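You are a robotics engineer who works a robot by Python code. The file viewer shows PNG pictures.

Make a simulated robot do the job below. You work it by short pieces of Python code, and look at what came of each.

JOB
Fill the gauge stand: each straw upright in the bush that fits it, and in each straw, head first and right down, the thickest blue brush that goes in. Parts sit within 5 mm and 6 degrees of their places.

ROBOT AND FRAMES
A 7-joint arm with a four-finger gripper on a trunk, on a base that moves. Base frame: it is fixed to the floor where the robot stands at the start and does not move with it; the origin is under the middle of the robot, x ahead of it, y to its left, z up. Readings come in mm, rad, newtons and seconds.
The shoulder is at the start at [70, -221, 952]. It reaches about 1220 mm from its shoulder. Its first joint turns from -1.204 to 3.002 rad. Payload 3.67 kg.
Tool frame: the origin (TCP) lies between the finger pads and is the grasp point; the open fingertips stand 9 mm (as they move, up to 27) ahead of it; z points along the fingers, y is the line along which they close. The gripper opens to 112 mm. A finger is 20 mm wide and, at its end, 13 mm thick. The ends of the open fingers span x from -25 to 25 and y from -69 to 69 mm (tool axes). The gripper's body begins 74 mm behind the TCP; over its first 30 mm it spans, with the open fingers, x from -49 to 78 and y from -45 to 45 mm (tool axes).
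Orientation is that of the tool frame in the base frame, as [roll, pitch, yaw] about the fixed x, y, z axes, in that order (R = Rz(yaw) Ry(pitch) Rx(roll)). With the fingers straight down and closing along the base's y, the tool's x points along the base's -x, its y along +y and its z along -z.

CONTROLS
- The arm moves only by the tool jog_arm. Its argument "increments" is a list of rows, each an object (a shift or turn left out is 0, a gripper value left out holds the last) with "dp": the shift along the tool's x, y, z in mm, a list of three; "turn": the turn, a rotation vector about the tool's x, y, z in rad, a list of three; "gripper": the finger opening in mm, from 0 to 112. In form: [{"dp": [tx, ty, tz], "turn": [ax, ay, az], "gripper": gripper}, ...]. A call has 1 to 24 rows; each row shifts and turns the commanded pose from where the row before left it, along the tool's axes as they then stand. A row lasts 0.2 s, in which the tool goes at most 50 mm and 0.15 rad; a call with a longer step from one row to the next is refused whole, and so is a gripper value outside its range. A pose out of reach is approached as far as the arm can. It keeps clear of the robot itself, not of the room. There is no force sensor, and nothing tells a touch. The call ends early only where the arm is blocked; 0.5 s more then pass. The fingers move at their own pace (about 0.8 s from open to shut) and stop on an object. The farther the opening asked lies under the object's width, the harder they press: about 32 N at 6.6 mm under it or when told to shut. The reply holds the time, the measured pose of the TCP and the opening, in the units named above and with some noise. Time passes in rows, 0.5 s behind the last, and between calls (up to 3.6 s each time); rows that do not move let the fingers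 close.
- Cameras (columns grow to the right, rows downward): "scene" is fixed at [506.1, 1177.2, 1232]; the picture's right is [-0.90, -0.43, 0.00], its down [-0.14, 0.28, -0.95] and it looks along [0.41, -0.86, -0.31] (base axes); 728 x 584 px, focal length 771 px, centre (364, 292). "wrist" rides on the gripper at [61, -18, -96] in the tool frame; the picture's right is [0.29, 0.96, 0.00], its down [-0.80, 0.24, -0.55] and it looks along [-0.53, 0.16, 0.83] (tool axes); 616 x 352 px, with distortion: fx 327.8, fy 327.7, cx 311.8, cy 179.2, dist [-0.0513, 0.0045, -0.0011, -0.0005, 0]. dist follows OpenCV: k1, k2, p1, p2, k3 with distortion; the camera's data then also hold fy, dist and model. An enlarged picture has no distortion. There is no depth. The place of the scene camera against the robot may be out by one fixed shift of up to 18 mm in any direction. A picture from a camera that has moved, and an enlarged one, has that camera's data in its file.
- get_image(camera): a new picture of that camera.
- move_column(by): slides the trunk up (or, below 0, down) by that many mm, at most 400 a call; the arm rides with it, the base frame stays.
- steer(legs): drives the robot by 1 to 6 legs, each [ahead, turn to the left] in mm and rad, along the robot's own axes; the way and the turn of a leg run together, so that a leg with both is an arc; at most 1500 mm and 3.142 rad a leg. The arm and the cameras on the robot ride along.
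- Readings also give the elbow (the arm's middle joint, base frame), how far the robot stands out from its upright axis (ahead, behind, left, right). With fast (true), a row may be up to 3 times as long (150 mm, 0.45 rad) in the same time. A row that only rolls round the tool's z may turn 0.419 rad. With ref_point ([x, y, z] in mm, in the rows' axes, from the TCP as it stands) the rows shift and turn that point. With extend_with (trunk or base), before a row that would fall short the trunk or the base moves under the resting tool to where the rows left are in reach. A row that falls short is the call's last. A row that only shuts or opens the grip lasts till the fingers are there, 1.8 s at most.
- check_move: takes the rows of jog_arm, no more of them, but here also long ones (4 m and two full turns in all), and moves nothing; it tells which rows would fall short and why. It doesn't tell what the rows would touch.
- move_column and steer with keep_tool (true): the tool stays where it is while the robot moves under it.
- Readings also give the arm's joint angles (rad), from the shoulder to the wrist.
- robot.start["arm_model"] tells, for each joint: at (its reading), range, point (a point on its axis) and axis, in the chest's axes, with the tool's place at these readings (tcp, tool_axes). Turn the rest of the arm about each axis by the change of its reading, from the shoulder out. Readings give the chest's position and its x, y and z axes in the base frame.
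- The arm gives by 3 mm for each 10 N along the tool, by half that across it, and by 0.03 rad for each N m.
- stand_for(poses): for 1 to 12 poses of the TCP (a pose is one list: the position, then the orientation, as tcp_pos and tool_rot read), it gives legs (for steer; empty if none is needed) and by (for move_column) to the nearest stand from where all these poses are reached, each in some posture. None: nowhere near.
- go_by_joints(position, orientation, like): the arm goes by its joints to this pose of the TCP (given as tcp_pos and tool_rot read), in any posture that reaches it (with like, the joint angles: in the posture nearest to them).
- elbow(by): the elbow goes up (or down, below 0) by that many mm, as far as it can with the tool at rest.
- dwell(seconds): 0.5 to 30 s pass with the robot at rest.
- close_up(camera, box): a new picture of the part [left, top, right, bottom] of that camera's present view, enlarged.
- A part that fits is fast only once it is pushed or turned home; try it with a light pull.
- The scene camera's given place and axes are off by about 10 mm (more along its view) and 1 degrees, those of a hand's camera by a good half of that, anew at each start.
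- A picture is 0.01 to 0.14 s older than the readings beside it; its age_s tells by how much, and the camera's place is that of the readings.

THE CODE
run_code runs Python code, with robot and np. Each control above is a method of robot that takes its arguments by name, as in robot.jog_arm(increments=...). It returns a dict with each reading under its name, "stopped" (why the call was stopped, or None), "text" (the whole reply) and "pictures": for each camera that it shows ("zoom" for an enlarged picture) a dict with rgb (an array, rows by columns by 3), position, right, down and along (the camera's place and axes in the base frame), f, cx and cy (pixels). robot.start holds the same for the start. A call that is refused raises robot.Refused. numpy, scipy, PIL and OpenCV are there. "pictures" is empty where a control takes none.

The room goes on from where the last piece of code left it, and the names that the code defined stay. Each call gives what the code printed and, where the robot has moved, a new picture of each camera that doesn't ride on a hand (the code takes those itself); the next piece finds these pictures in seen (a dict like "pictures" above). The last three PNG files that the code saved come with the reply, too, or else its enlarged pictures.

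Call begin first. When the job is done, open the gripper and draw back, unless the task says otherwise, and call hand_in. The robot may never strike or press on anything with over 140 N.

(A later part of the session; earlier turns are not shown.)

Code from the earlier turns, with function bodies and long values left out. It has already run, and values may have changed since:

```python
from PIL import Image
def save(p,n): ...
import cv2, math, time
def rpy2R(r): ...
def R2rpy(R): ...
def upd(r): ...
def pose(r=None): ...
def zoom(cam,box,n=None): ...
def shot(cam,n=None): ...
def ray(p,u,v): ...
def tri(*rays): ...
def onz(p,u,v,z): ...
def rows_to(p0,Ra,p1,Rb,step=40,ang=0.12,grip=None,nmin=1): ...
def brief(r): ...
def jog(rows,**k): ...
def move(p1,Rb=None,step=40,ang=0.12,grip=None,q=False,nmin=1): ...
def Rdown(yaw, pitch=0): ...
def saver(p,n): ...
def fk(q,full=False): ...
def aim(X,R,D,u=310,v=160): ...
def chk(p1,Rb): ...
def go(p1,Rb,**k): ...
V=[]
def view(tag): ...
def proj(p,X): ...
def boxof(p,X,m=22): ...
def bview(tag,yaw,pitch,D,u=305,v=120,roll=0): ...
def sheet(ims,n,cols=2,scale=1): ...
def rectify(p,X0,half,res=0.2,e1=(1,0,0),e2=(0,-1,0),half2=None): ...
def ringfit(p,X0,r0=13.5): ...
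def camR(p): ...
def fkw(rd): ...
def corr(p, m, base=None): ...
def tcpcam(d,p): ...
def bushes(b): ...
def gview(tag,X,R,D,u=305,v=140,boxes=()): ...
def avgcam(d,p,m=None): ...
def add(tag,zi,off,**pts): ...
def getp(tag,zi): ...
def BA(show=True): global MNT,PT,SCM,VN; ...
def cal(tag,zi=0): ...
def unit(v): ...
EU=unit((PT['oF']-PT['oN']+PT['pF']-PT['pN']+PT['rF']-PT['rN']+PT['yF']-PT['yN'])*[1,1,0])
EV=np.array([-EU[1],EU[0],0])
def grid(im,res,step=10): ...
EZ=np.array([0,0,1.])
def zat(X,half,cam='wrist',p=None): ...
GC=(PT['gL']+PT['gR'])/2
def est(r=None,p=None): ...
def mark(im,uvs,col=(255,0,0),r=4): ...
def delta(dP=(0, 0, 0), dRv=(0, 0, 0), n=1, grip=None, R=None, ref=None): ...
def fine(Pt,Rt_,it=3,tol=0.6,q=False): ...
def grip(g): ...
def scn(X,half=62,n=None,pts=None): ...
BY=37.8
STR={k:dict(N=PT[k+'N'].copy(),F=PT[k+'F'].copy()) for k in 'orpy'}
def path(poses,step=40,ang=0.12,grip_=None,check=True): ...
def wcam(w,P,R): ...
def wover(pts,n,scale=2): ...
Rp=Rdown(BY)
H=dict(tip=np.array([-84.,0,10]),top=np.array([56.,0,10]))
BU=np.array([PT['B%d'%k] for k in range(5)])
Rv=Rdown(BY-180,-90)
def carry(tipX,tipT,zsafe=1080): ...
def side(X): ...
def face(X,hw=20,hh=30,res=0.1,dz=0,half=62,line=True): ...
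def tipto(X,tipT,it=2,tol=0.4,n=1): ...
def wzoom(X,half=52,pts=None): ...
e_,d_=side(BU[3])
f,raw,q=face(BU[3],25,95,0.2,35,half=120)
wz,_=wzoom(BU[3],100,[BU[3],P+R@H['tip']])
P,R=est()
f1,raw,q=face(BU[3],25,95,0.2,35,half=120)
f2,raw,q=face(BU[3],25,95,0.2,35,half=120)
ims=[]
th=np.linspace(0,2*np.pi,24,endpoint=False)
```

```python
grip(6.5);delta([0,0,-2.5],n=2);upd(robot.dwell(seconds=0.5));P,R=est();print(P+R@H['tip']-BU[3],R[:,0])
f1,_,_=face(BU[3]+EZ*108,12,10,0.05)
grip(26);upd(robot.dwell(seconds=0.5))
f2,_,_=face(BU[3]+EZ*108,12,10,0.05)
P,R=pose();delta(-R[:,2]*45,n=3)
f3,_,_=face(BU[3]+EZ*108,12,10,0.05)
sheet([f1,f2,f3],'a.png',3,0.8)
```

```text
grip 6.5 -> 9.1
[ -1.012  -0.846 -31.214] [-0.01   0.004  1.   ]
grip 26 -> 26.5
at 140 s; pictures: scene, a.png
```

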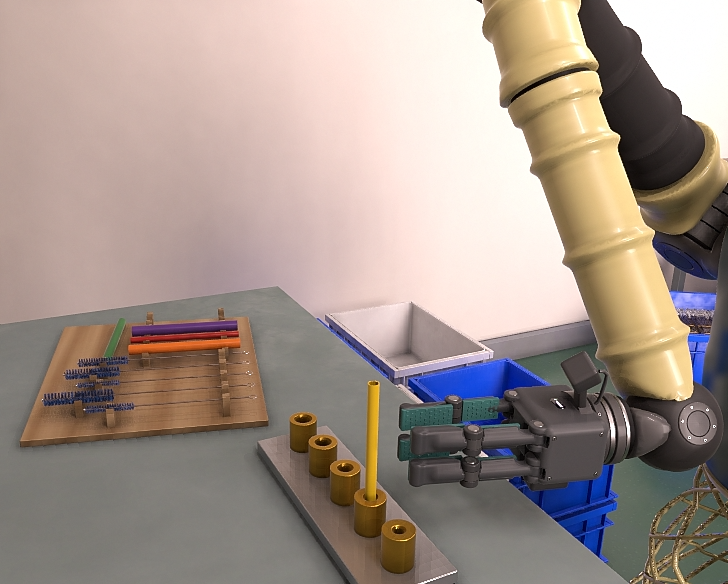

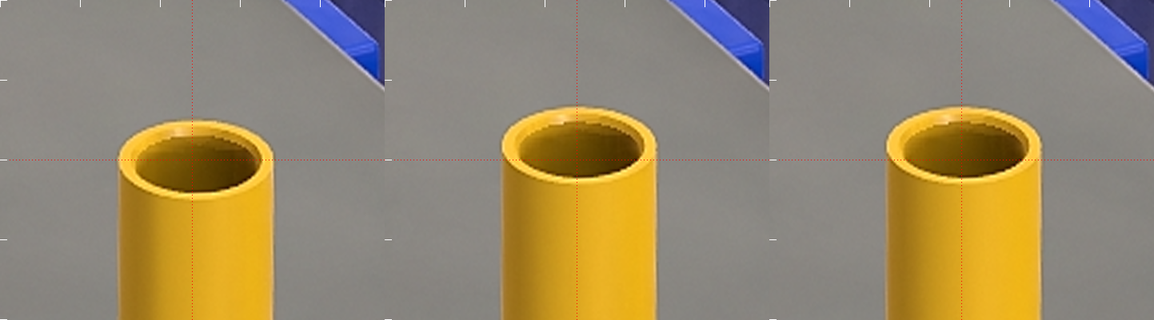

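```python
def back(G,Rp,g,zsafe=1080):
    P,R=pose();Ph=np.array([P[0],P[1],max(P[2],zsafe)]);Pm=np.array([1000,450,zsafe])
    path([(Ph,Rv)])
    return path([((Pm+Ph)/2,Rdown(BY-180,-55)),(Pm,Rdown(BY-180)),((G+Pm)/2*[1,1,0]+[0,0,zsafe-70],Rdown(BY-90)),(G+EZ*60,Rp)],grip_=g)
def posto(G,it=2,tol=0.7):
    for i in range(it+1):
        upd(robot.dwell(seconds=0.5));P,R=est();e=G-P;print('  err (u,v,z)',np.array([e@EU,e@EV,e[2]]))
        if np.abs(e).max()<tol or i==it: break
        delta(e,R=R,n=int(np.linalg.norm(e)/12)+1)
    return P,R
s_=STR['p'];G=s_['C']-EU*14+EZ*11-EV*0.7
back(G,Rp,22)
P,R=posto(G+EZ*35)
wover([s_['N'],s_['F'],s_['C']],'a.png');scn(s_['C'],80,'b.png',[s_['N'],s_['F']]);
```

```text
t 141.6 tcp [695.3, 603.2, 1078.6] rpy [-0.512, -1.57, -1.968] g 26.5 q [2.628, 0.168, 0.915, 2.269, 0.881, 1.607, 2.337] el [743.8, 174.7, 1392.8] stop None
t 151.8 tcp [1133.8, 371.9, 877.1] rpy [-3.141, -0.004, -2.478] g 22.2 q [2.166, 1.094, 1.059, 1.66, 1.836, 1.58, -2.393] el [1022.7, -96.7, 1084.2] stop None
  err (u,v,z) [ -2.997  -1.843 -23.379]
  err (u,v,z) [-1.465  0.594  0.759]
  err (u,v,z) [ 0.108  0.486 -0.972]
at 155 s; pictures: scene, a.png, b.png
```

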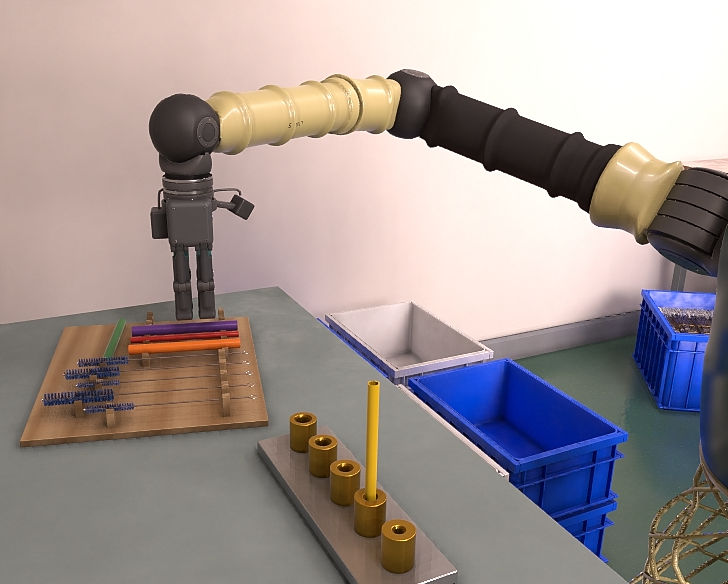

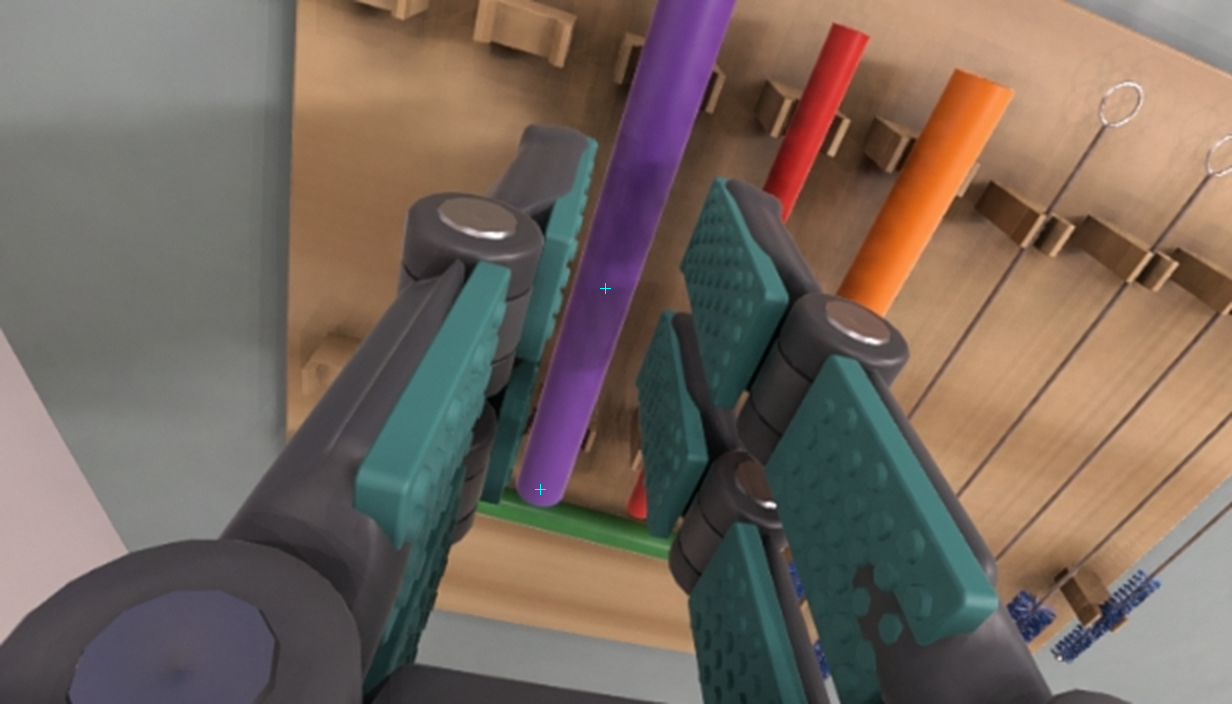

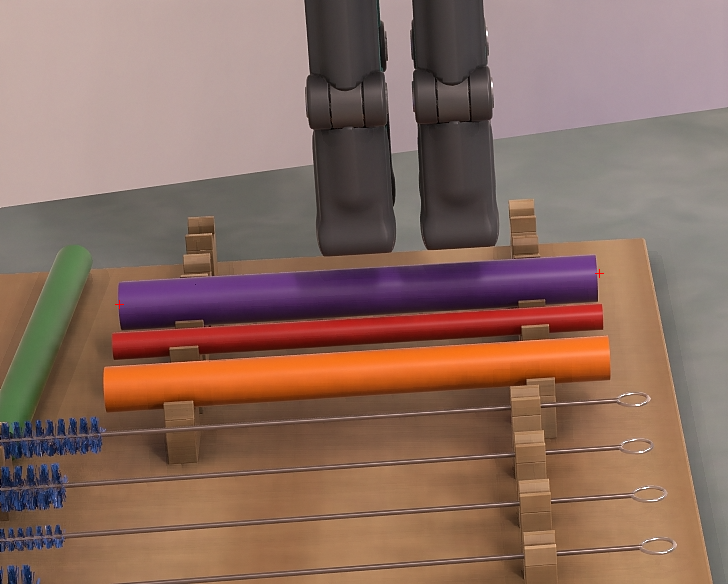

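```python
def pick_straw(s_,G):
    global H
    P,R=est();delta(G-P,n=5,R=R);upd(robot.dwell(seconds=0.5));P,R=est();e=G-P;print('at grasp',e@EU,e@EV,e[2])
    q1=scn(s_['C'],80)
    r=grip(s_['w']-5);upd(robot.dwell(seconds=0.5));P,R=est()
    ax=unit((s_['F']-s_['N'])*[1,1,0])
    H=dict(tip=R.T@(s_['C']+ax*70-P),top=R.T@(s_['C']-ax*70-P));H['tip'][1]=H['top'][1]=0;print(H)
    delta([0,0,20],n=3);r=delta([0,0,80],n=3);brief(r)
    upd(robot.dwell(seconds=0.5));P,R=est();pts=[P+R@H['tip'],P+R@H['top']]
    q2=scn(P,80);sheet([q1['rgb'],mark(q2['rgb'],proj(q2,pts))],'b.png',2,0.8)
    return abs(r['grip_width']-s_['w'])<2.0
def over(k):
    r=carry(BU[k]+EZ*40,H['tip'])
    if not r: return
    P,R=tipto(BU[k]+EZ*12,H['tip'],it=1)
    P,R=tipto(BU[k]+EZ*4,H['tip'],it=1)
    f,raw,q=face(BU[k],20,35,0.1,20)
    wz,_=wzoom(BU[k],60,[BU[k],P+R@H['tip'],BU[k]+EZ*(P+R@H['tip']-BU[k])[2]])
    sheet([f,wz],'a.png')
if pick_straw(s_,G): over(0)
```

```text
at grasp 0.023151494303489485 -0.9887618624763022 -0.5058604010520185
grip 9.6 -> 13.6
{'tip': array([-84.037,   0.   ,  10.488]), 'top': array([55.96 ,  0.   , 11.271])}
t 161.2 tcp [1130.0, 369.0, 920.6] rpy [3.14, -0.004, -2.478] g 13.6 q [2.203, 1.087, 1.087, 1.642, 1.861, 1.642, -2.395] el [1018.7, -97.1, 1098.8] stop None
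t 171.7 tcp [853.4, 540.2, 946.0] rpy [1.095, -1.566, 2.7] g 13.6 q [2.377, 0.464, 0.682, 2.388, 0.398, 1.693, 2.347] el [909.1, 139.5, 1273.8] stop None
  tip err [ -1.217   0.218 -25.974] lean mrad [-2.7  1.6]
  tip err [ 0.035 -0.437  0.162] lean mrad [-3.1  1.3]
  tip err [ 0.132 -0.539 -7.825] lean mrad [-2.4  0.8]
  tip err [ 0.036  0.311 -0.93 ] lean mrad [-2.7  2.4]
at 175 s; pictures: scene, b.png, a.png
```

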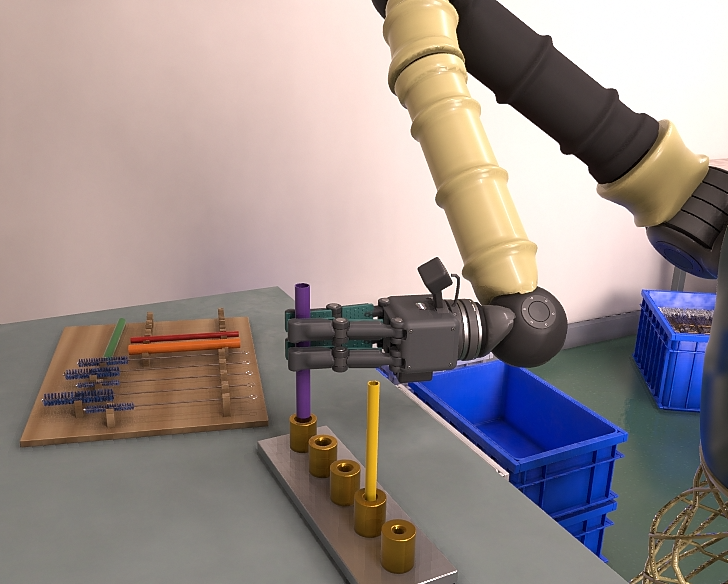

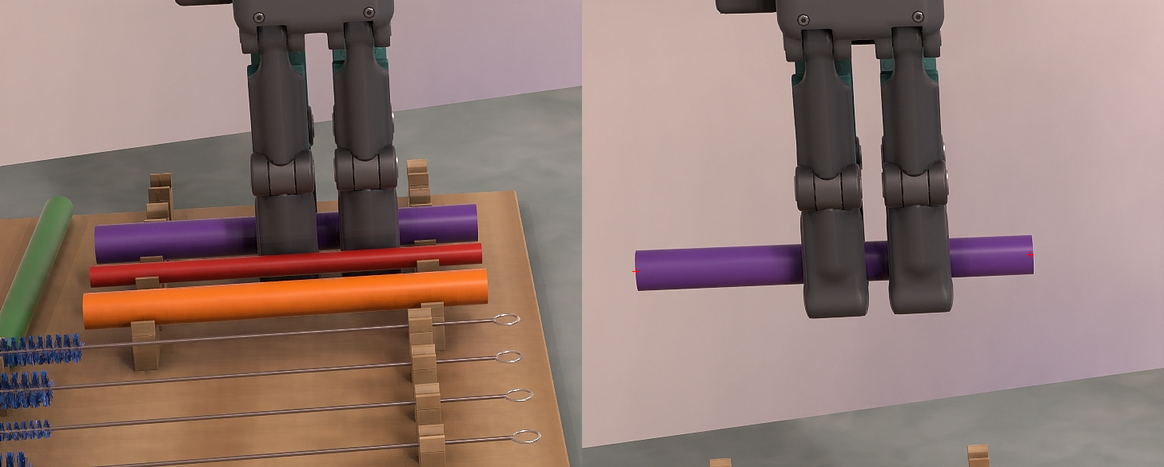

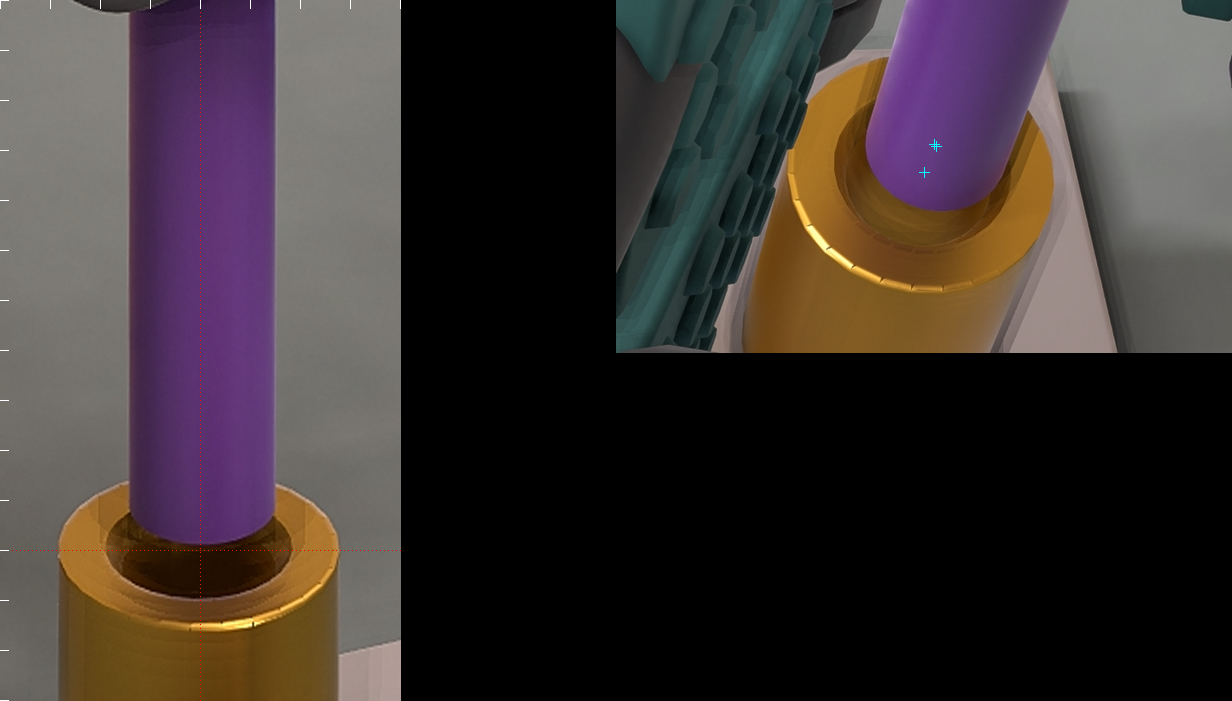

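```python
def insert(k,de=0,dd=0,g=28):
    e_,d_=side(BU[k]);P,R=est();h=(P+R@H['tip']-BU[k])[2]
    delta(e_*de+d_*dd+[0,0,-(h+1)],n=3)
    delta([0,0,-17],n=5)
    upd(robot.dwell(seconds=0.5));P,R=est();t=P+R@H['tip']-BU[k];print(t,R[:,0])
    f0,_,_=face(BU[k]+EZ*(t[2]+140),12,10,0.06)
    if abs(t[2]+18)>3 or np.abs(R[:2,0]).max()>0.02: print('unexpected');sheet([f0],'a.png');return False
    delta([-t[0]*0.5,-t[1]*0.5,-(31.7+t[2])],n=4)
    upd(robot.dwell(seconds=0.5));P,R=est();print(P+R@H['tip']-BU[k],R[:,0])
    f1,_,_=face(BU[k]+EZ*109,12,10,0.06)
    grip(g);upd(robot.dwell(seconds=0.5))
    P,R=pose();delta(-R[:,2]*45,n=3)
    f2,_,_=face(BU[k]+EZ*109,12,10,0.06)
    sheet([f0,f1,f2],'a.png',3);return True
insert(0,-0.2,-0.4,30)
```

```text
[  0.496  -0.584 -18.993] [-0.003 -0.     1.   ]
[  0.477  -0.878 -31.056] [-0.004 -0.003  1.   ]
grip 30 -> 30.3
at 183 s; pictures: scene, a.png
```

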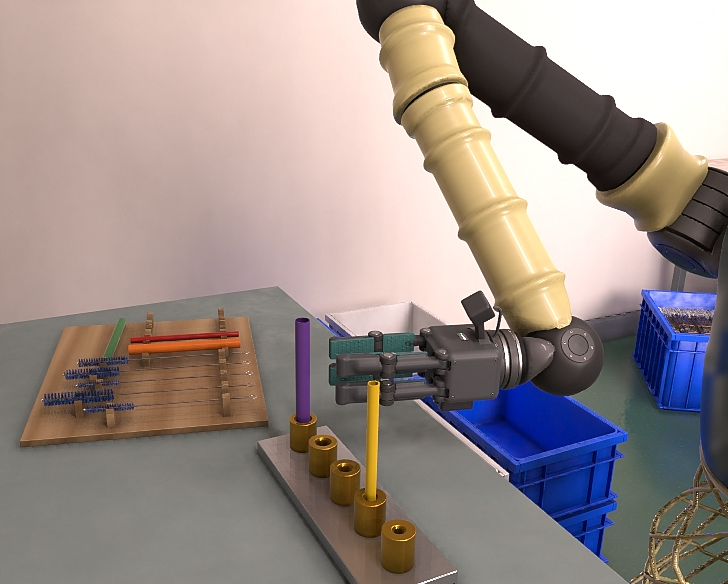

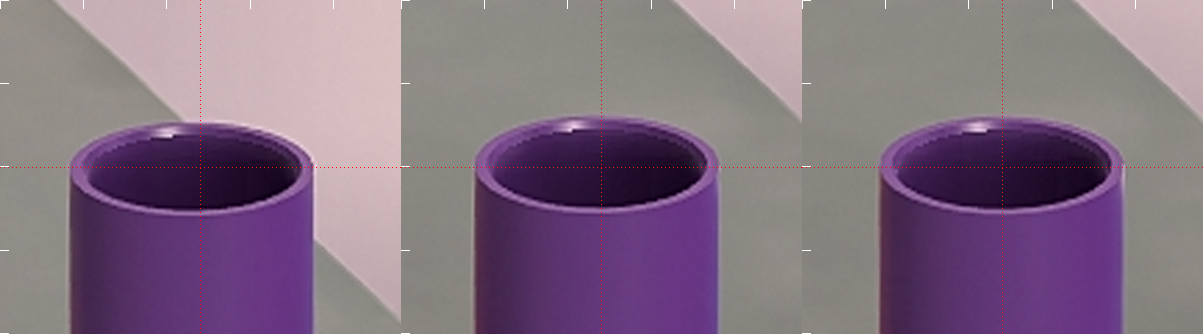

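```python
s_=STR['r'];G=s_['C']-EU*13+EZ*11
back(G,Rp,16)
P,R=posto(G+EZ*33)
wover([s_['N'],s_['F'],s_['C']],'a.png',1);scn(s_['C'],80,'b.png',[s_['N'],s_['F']]);
```

```text
t 184.6 tcp [814.7, 512.1, 1078.1] rpy [-0.227, -1.567, -2.259] g 30.3 q [2.599, 0.543, 0.834, 2.426, 0.627, 1.611, 2.173] el [881.6, 45.5, 1332.3] stop None
t 193.9 tcp [1116.2, 393.7, 879.2] rpy [3.141, -0.006, -2.476] g 16.4 q [2.136, 1.061, 1.098, 1.667, 1.84, 1.583, -2.349] el [1026.3, -79.4, 1087.1] stop None
  err (u,v,z) [ -1.561   0.204 -27.554]
  err (u,v,z) [ 0.46  -0.301  0.491]
at 196 s; pictures: scene, a.png, b.png
```

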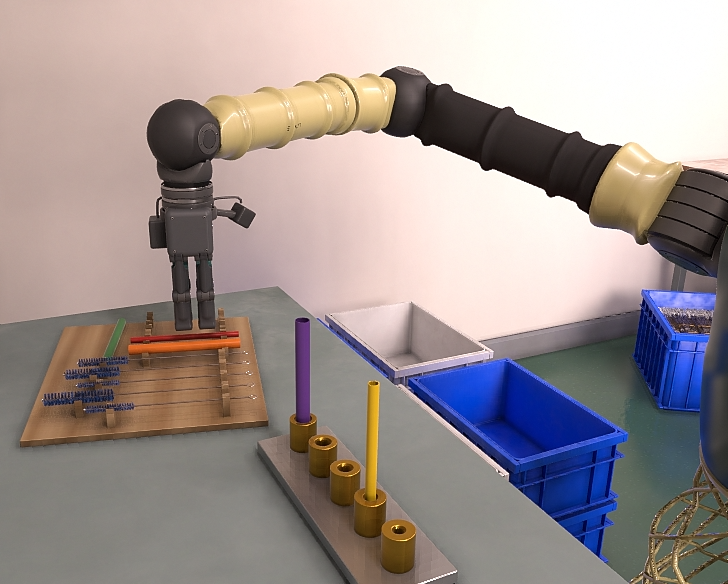

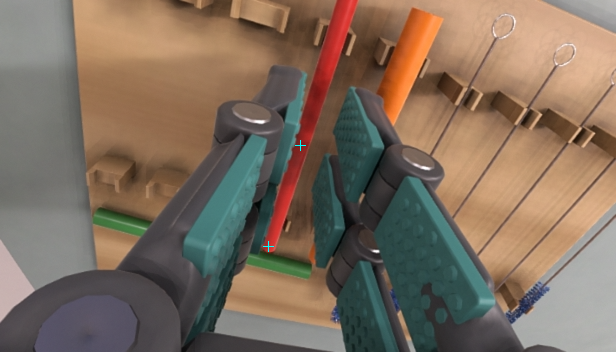

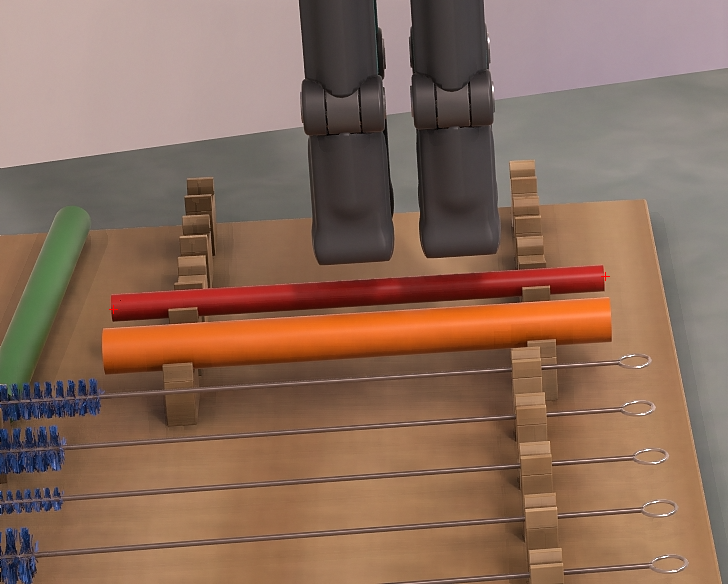

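```python
if pick_straw(s_,G): over(4)
```

```text
at grasp -1.5714099380996993 -0.2876172904231417 -0.06994056342273325
grip 2.8 -> 7.6
{'tip': array([-81.834,   0.   ,  10.733]), 'top': array([58.163,  0.   , 11.69 ])}
t 201.3 tcp [1112.4, 391.9, 919.6] rpy [-3.139, -0.007, -2.478] g 7.6 q [2.164, 1.052, 1.129, 1.648, 1.861, 1.641, -2.347] el [1022.2, -76.1, 1098.9] stop None
t 211.6 tcp [693.4, 662.3, 945.1] rpy [1.631, -1.566, 2.173] g 7.6 q [2.436, -0.049, 0.782, 2.168, 0.805, 1.646, 2.548] el [703.6, 305.3, 1333.0] stop None
  tip err [ -1.057  -0.55  -26.33 ] lean mrad [-1.9  5.5]
  tip err [ 1.73  -0.889 -1.024] lean mrad [-1.9  3.1]
  tip err [ 1.699 -0.769 -9.056] lean mrad [-2.3  4.1]
  tip err [-0.245  0.041  0.81 ] lean mrad [-2.4  5. ]
at 215 s; pictures: scene, b.png, a.png
```

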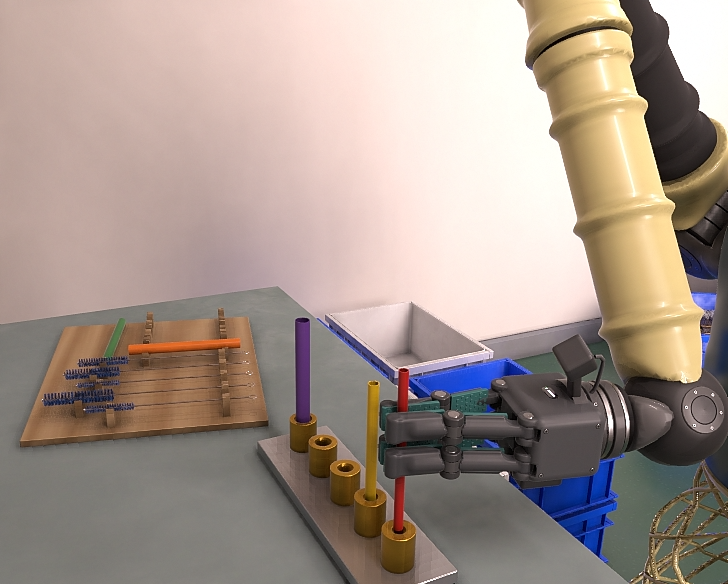

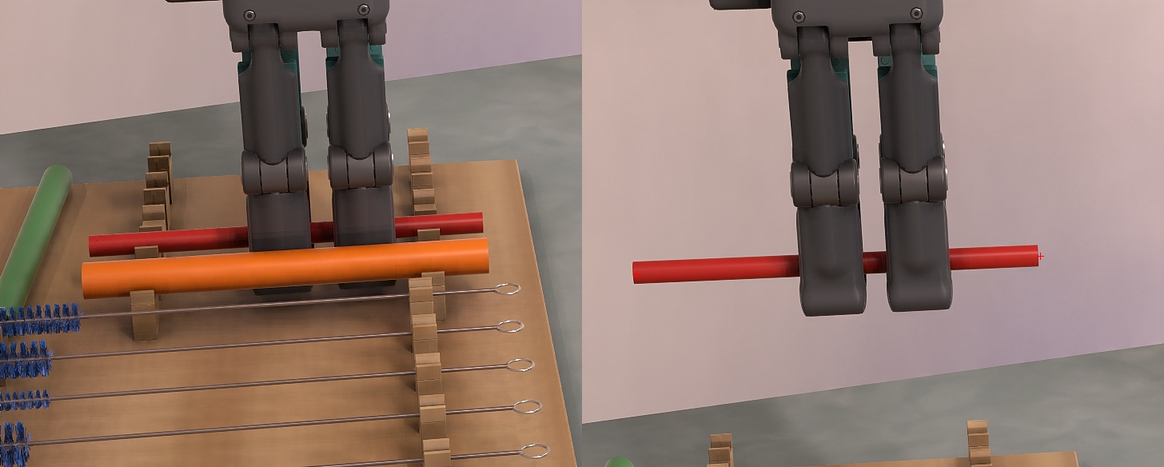

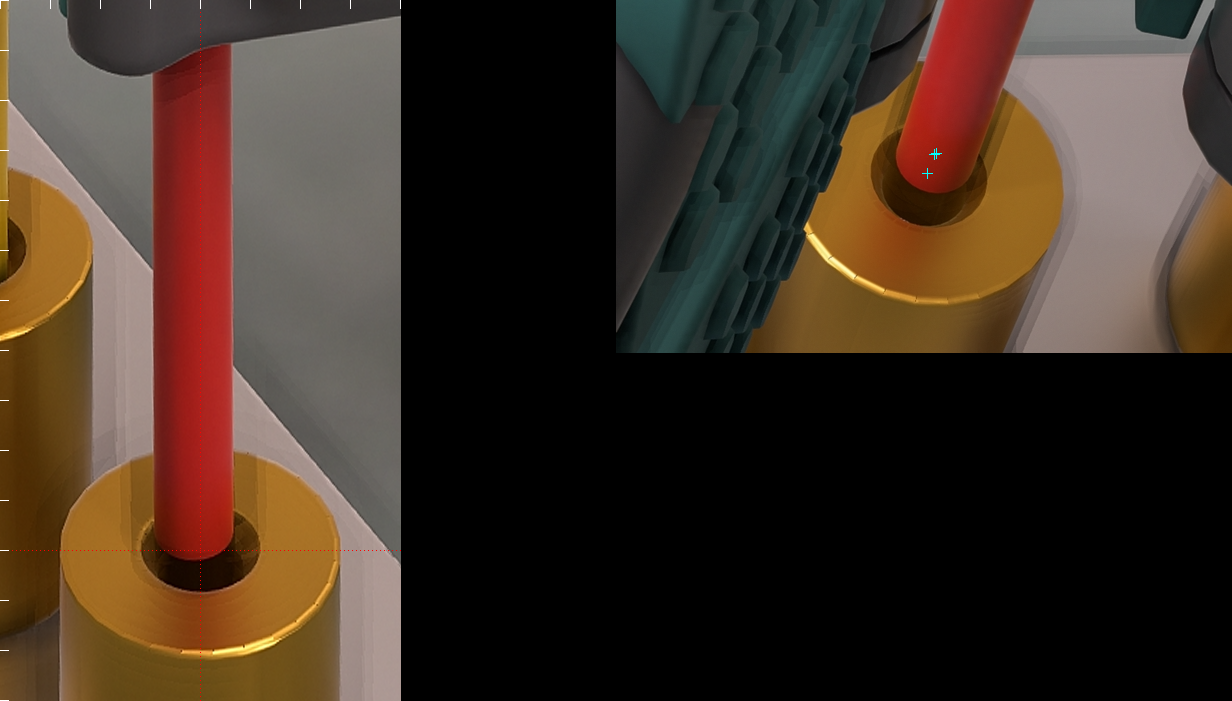

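```python
H['tip'][0]-=0.5
if insert(4,0.6,0,24):
    s_=STR['o'];G=s_['C']-EU*13+EZ*11
    back(G,Rp,22)
    P,R=posto(G+EZ*35)
    wover([s_['N'],s_['F'],s_['C']],'b.png',1);scn(s_['C'],80,'c.png',[s_['N'],s_['F']]);
```

```text
[ -0.208   0.034 -19.045] [-0.001  0.001  1.   ]
[ -0.435   0.36  -30.577] [-0.002  0.     1.   ]
grip 24 -> 23.4
t 223.4 tcp [659.0, 635.6, 1079.9] rpy [2.262, -1.567, 1.542] g 23.4 q [2.634, 0.068, 0.942, 2.192, 0.953, 1.592, 2.344] el [695.5, 205.3, 1397.8] stop None
t 232.7 tcp [1093.5, 416.6, 875.2] rpy [3.135, 0.008, -2.487] g 22.0 q [2.121, 1.033, 1.112, 1.691, 1.841, 1.552, -2.286] el [1026.6, -64.9, 1091.3] stop None
  err (u,v,z) [  2.76    0.378 -20.927]
  err (u,v,z) [ 0.704 -1.006 -0.601]
  err (u,v,z) [-0.2  -0.13 -0.21]
at 235 s; pictures: scene, a.png, b.png, c.png
```

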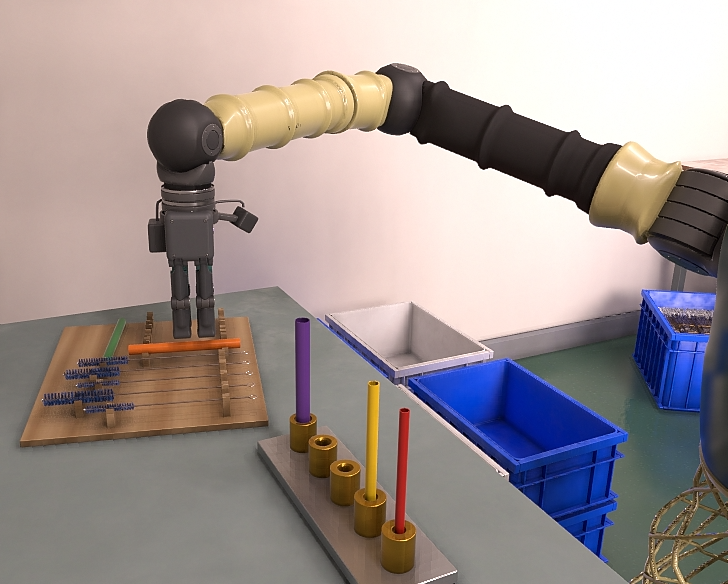

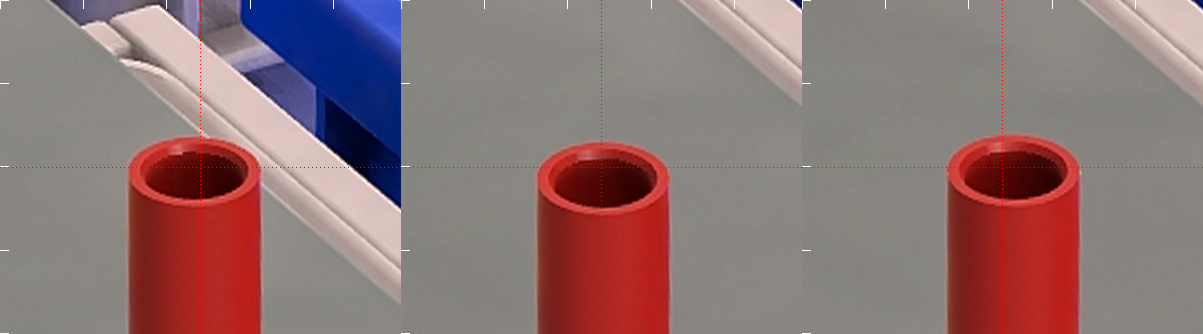

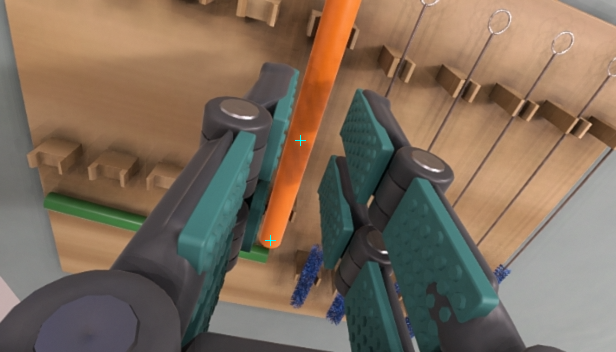

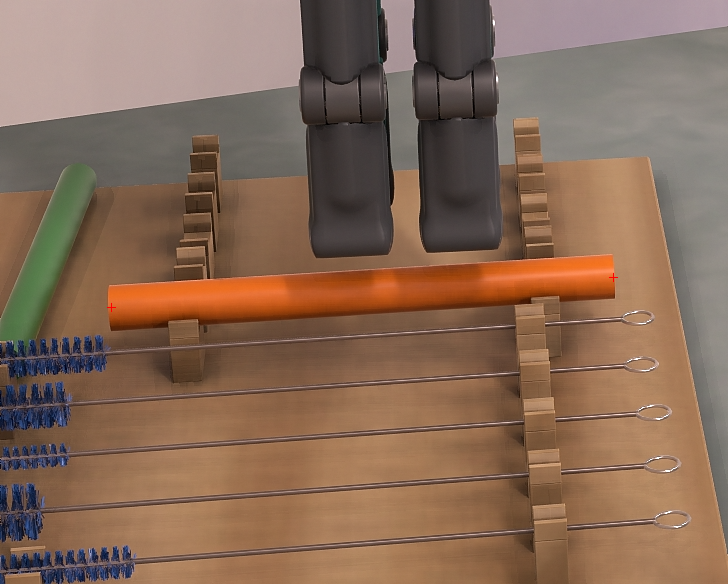

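```python
if pick_straw(s_,G): over(1)
```

```text
at grasp 0.4152025650226651 -0.07594881954787029 -0.15719218731192086
grip 7.9 -> 12.2
{'tip': array([-83.726,   0.   ,  11.82 ]), 'top': array([56.266,  0.   , 10.648])}
t 240.8 tcp [1097.1, 417.1, 920.1] rpy [-3.141, 0.005, -2.487] g 12.2 q [2.152, 1.018, 1.14, 1.655, 1.864, 1.618, -2.3] el [1026.4, -55.9, 1107.3] stop None
t 251.2 tcp [806.9, 569.7, 951.6] rpy [-2.123, -1.562, -0.356] g 12.2 q [2.405, 0.305, 0.705, 2.351, 0.531, 1.693, 2.445] el [851.9, 197.0, 1308.3] stop None
  tip err [  3.72   -0.938 -30.43 ] lean mrad [ 6.7 -3.1]
  tip err [0.032 0.469 1.726] lean mrad [ 6.5 -3. ]
  tip err [-0.055  0.436 -6.216] lean mrad [ 6.5 -3. ]
  tip err [-0.143  0.566  0.255] lean mrad [ 6.7 -3.2]
at 255 s; pictures: scene, b.png, a.png
```

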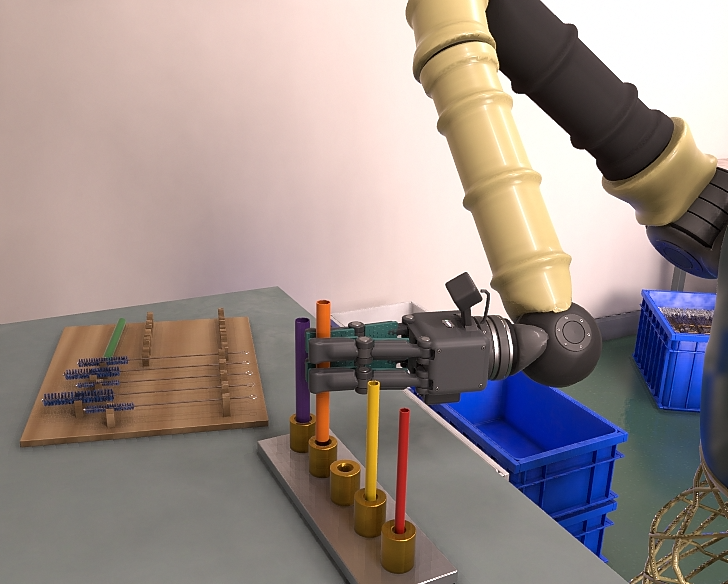

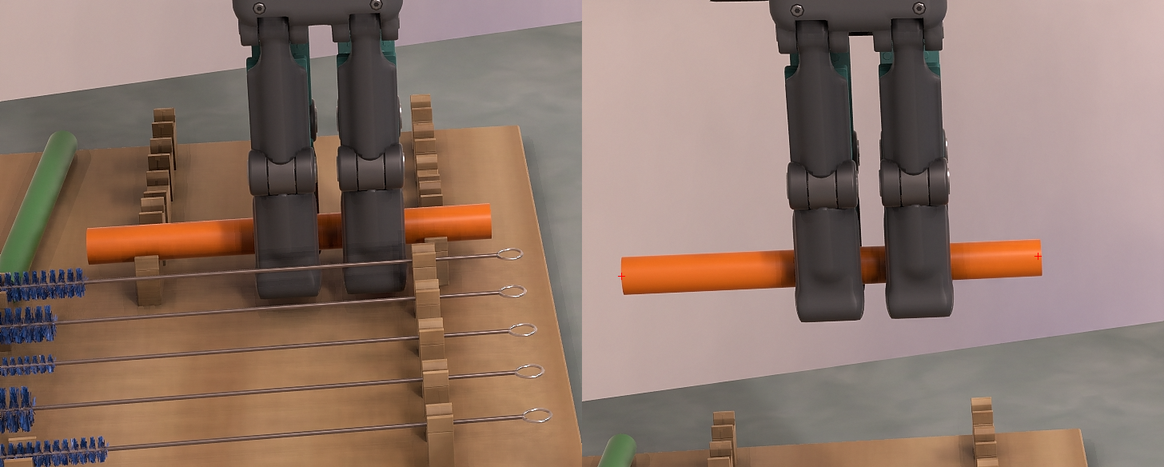

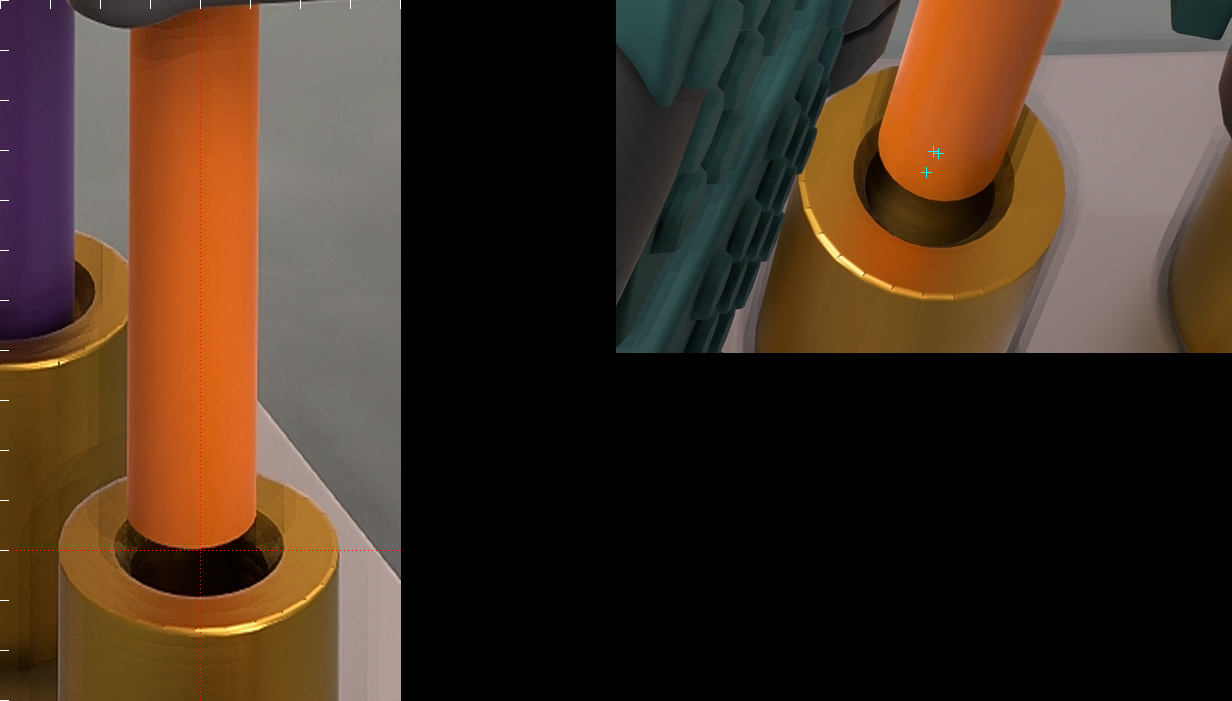

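```python
if insert(1,0.7,0,28):
    P,R=pose();Ph=np.array([P[0],P[1],1080]);Pm=np.array([1000,450,1080])
    Xg=GC-EU*27;Rq=Rdown(-158,-30)
    path([(Ph,Rv)]);path([((Pm+Ph)/2,Rdown(BY-180,-55)),(Pm,Rq),(aim(Xg,Rq,250,305,110),Rq)],grip_=112)
    upd(robot.dwell(seconds=1));d=view('g3');d['zooms'].append(zoom('wrist',[170,30,440,190]));VD={d['tag']:d for d in V}
    Xg[2]=793.2
    Image.fromarray(grid(rectify(cal('g3',0),Xg,100,0.2,-EV,-EU,50),0.2)).save('b.png')
    qs=scn(Xg,62,'c.png')
```

```text
[ -0.329   0.362 -17.346] [ 0.008 -0.003  1.   ]
[  0.03    0.207 -31.888] [ 0.008 -0.004  1.   ]
grip 28 -> 27.6
t 262.6 tcp [773.2, 543.1, 1079.5] rpy [1.321, -1.568, 2.479] g 27.6 q [2.618, 0.4, 0.857, 2.386, 0.726, 1.616, 2.251] el [829.6, 96.8, 1365.1] stop None
t 266.4 tcp [1183.1, 426.3, 928.4] rpy [-3.138, -0.519, 0.386] g 112.1 q [2.489, 0.949, 0.649, 1.754, 1.541, 1.164, 1.201] el [985.4, -84.6, 1188.0] stop None
at 267 s; pictures: scene, a.png, b.png, c.png
```

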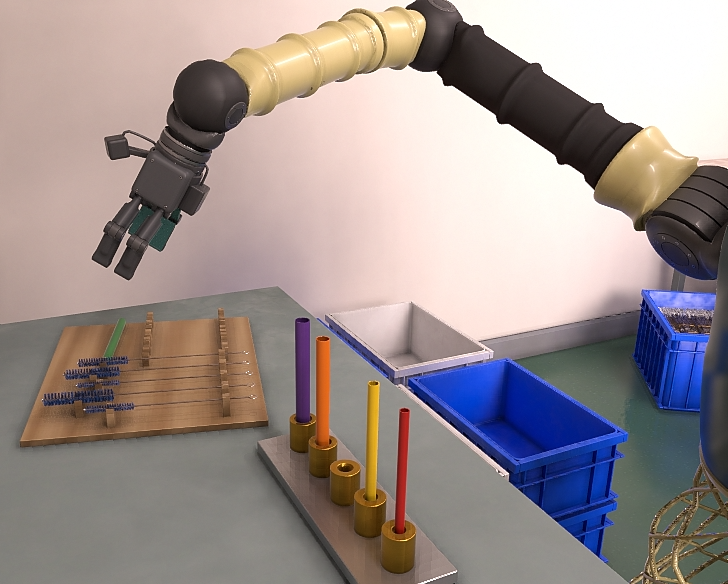

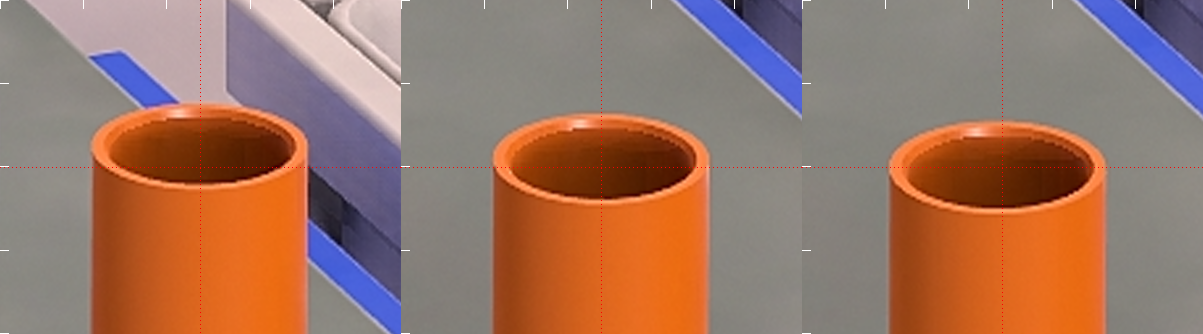

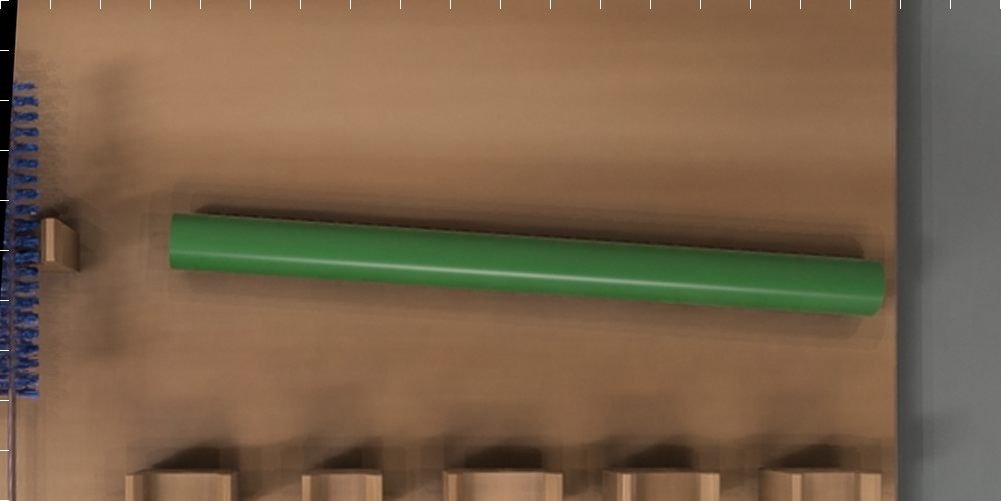

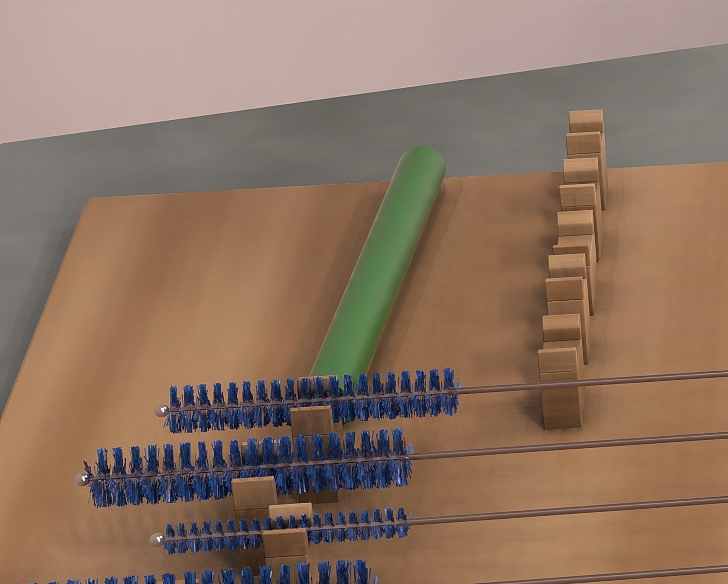

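```python
gL=Xg+EV*65.6+EU*1.8;gR=Xg-EV*74.8-EU*7.6;GD=unit(gR-gL);GC2=(gL+gR)/2
s_=STR['g']=dict(N=gR,F=gL,C=GC2,w=11.2,b=2)
gyaw=np.degrees(np.arctan2(GD[1],GD[0]))-180;Rg=Rdown(gyaw);print(gyaw)
G=GC2+GD*14;G[2]=815.3
path([(G+EZ*80,Rg)],grip_=26)
P,R=posto(G+EZ*30,it=1)
q1=scn(GC2,62)
P,R=posto(G+EZ*5,it=1)
wover([gL,gR,GC2],'a.png',2);q2=scn(GC2,62);sheet([mark(q['rgb'],proj(q,[gL,gR,GC2])) for q in(q1,q2)],'b.png',2,0.8)
```

```text
-235.9657142002636
t 270.2 tcp [1230.0, 420.7, 893.4] rpy [-3.136, -0.001, -0.975] g 26.0 q [2.3, 0.831, 0.665, 1.316, 2.103, 1.405, 2.114] el [997.9, 0.9, 1173.6] stop None
  err (u,v,z) [ -0.933   1.4   -48.898]
  err (u,v,z) [ 1.014 -0.57  -0.11 ]
  err (u,v,z) [  1.015  -0.571 -25.061]
  err (u,v,z) [-0.373  0.18   0.295]
at 275 s; pictures: scene, a.png, b.png
```

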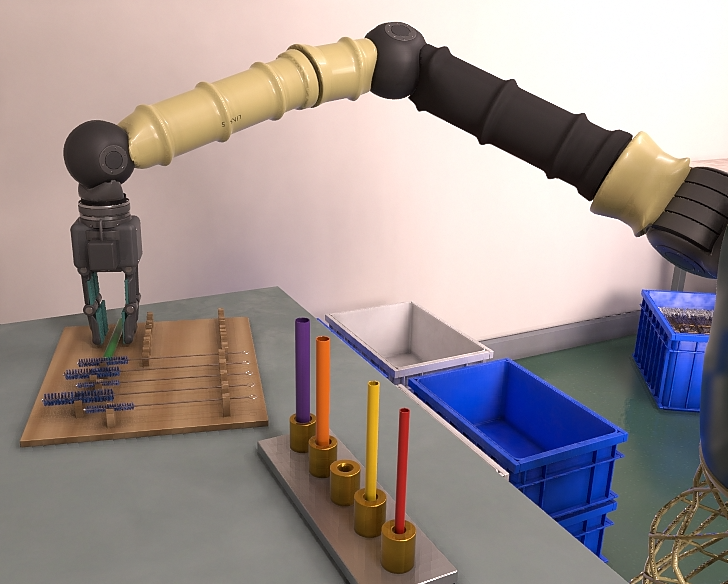

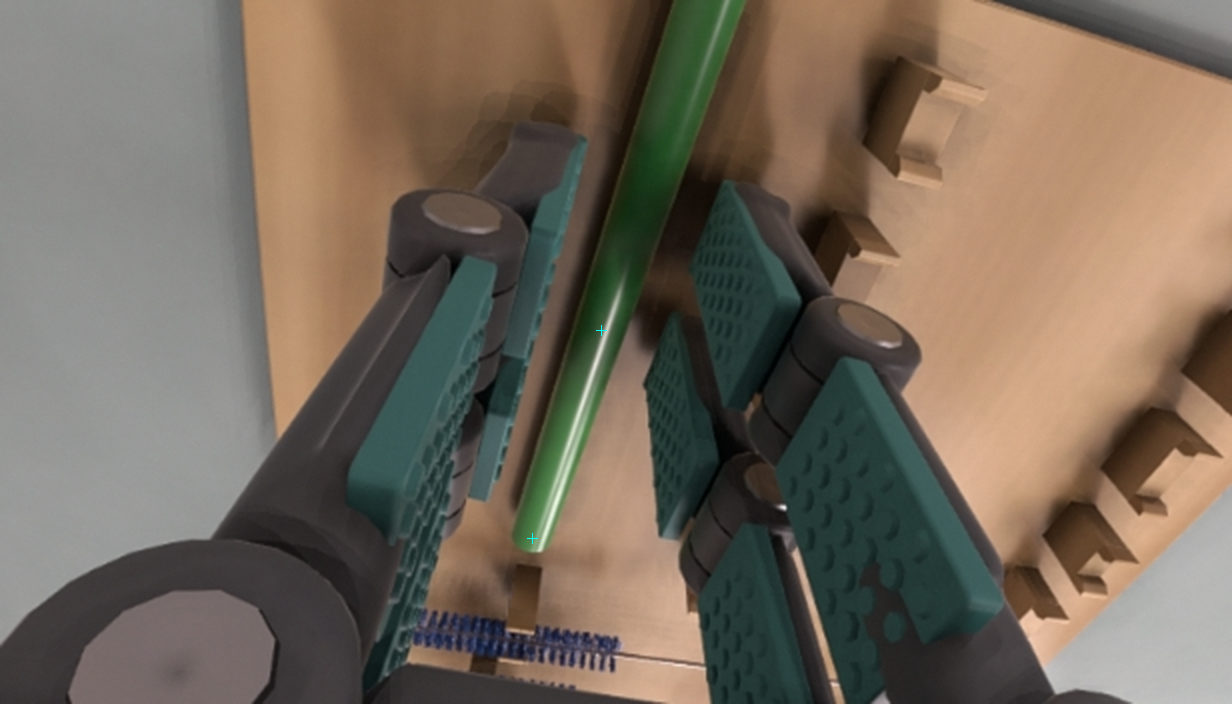

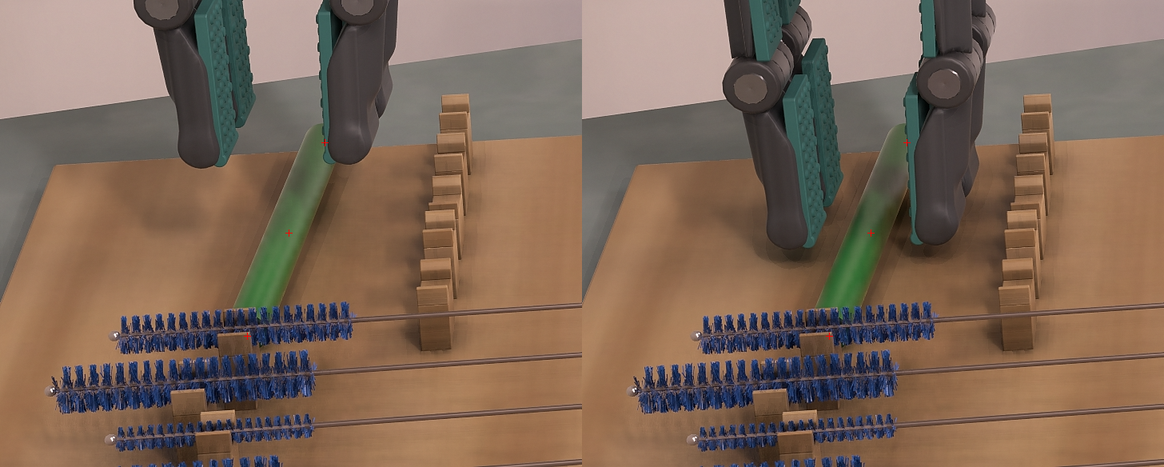

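```python
ok=pick_straw(s_,G);print(ok)
P,R=est();wover([P+R@H['tip'],P+R@H['top']],'a.png',2);
```

```text
at grasp 0.21514777496868703 -0.10146937060066744 -0.43915118074437487
grip 6.199999999999999 -> 11.0
{'tip': array([-83.228,   0.   ,  22.976]), 'top': array([56.772,  0.   , 22.998])}
t 280.0 tcp [1226.6, 421.0, 915.2] rpy [-3.136, 0.001, -0.975] g 11.0 q [2.325, 0.824, 0.663, 1.309, 2.117, 1.429, 2.11] el [995.7, 0.3, 1181.8] stop None
True
at 280 s; pictures: scene, b.png, a.png
```

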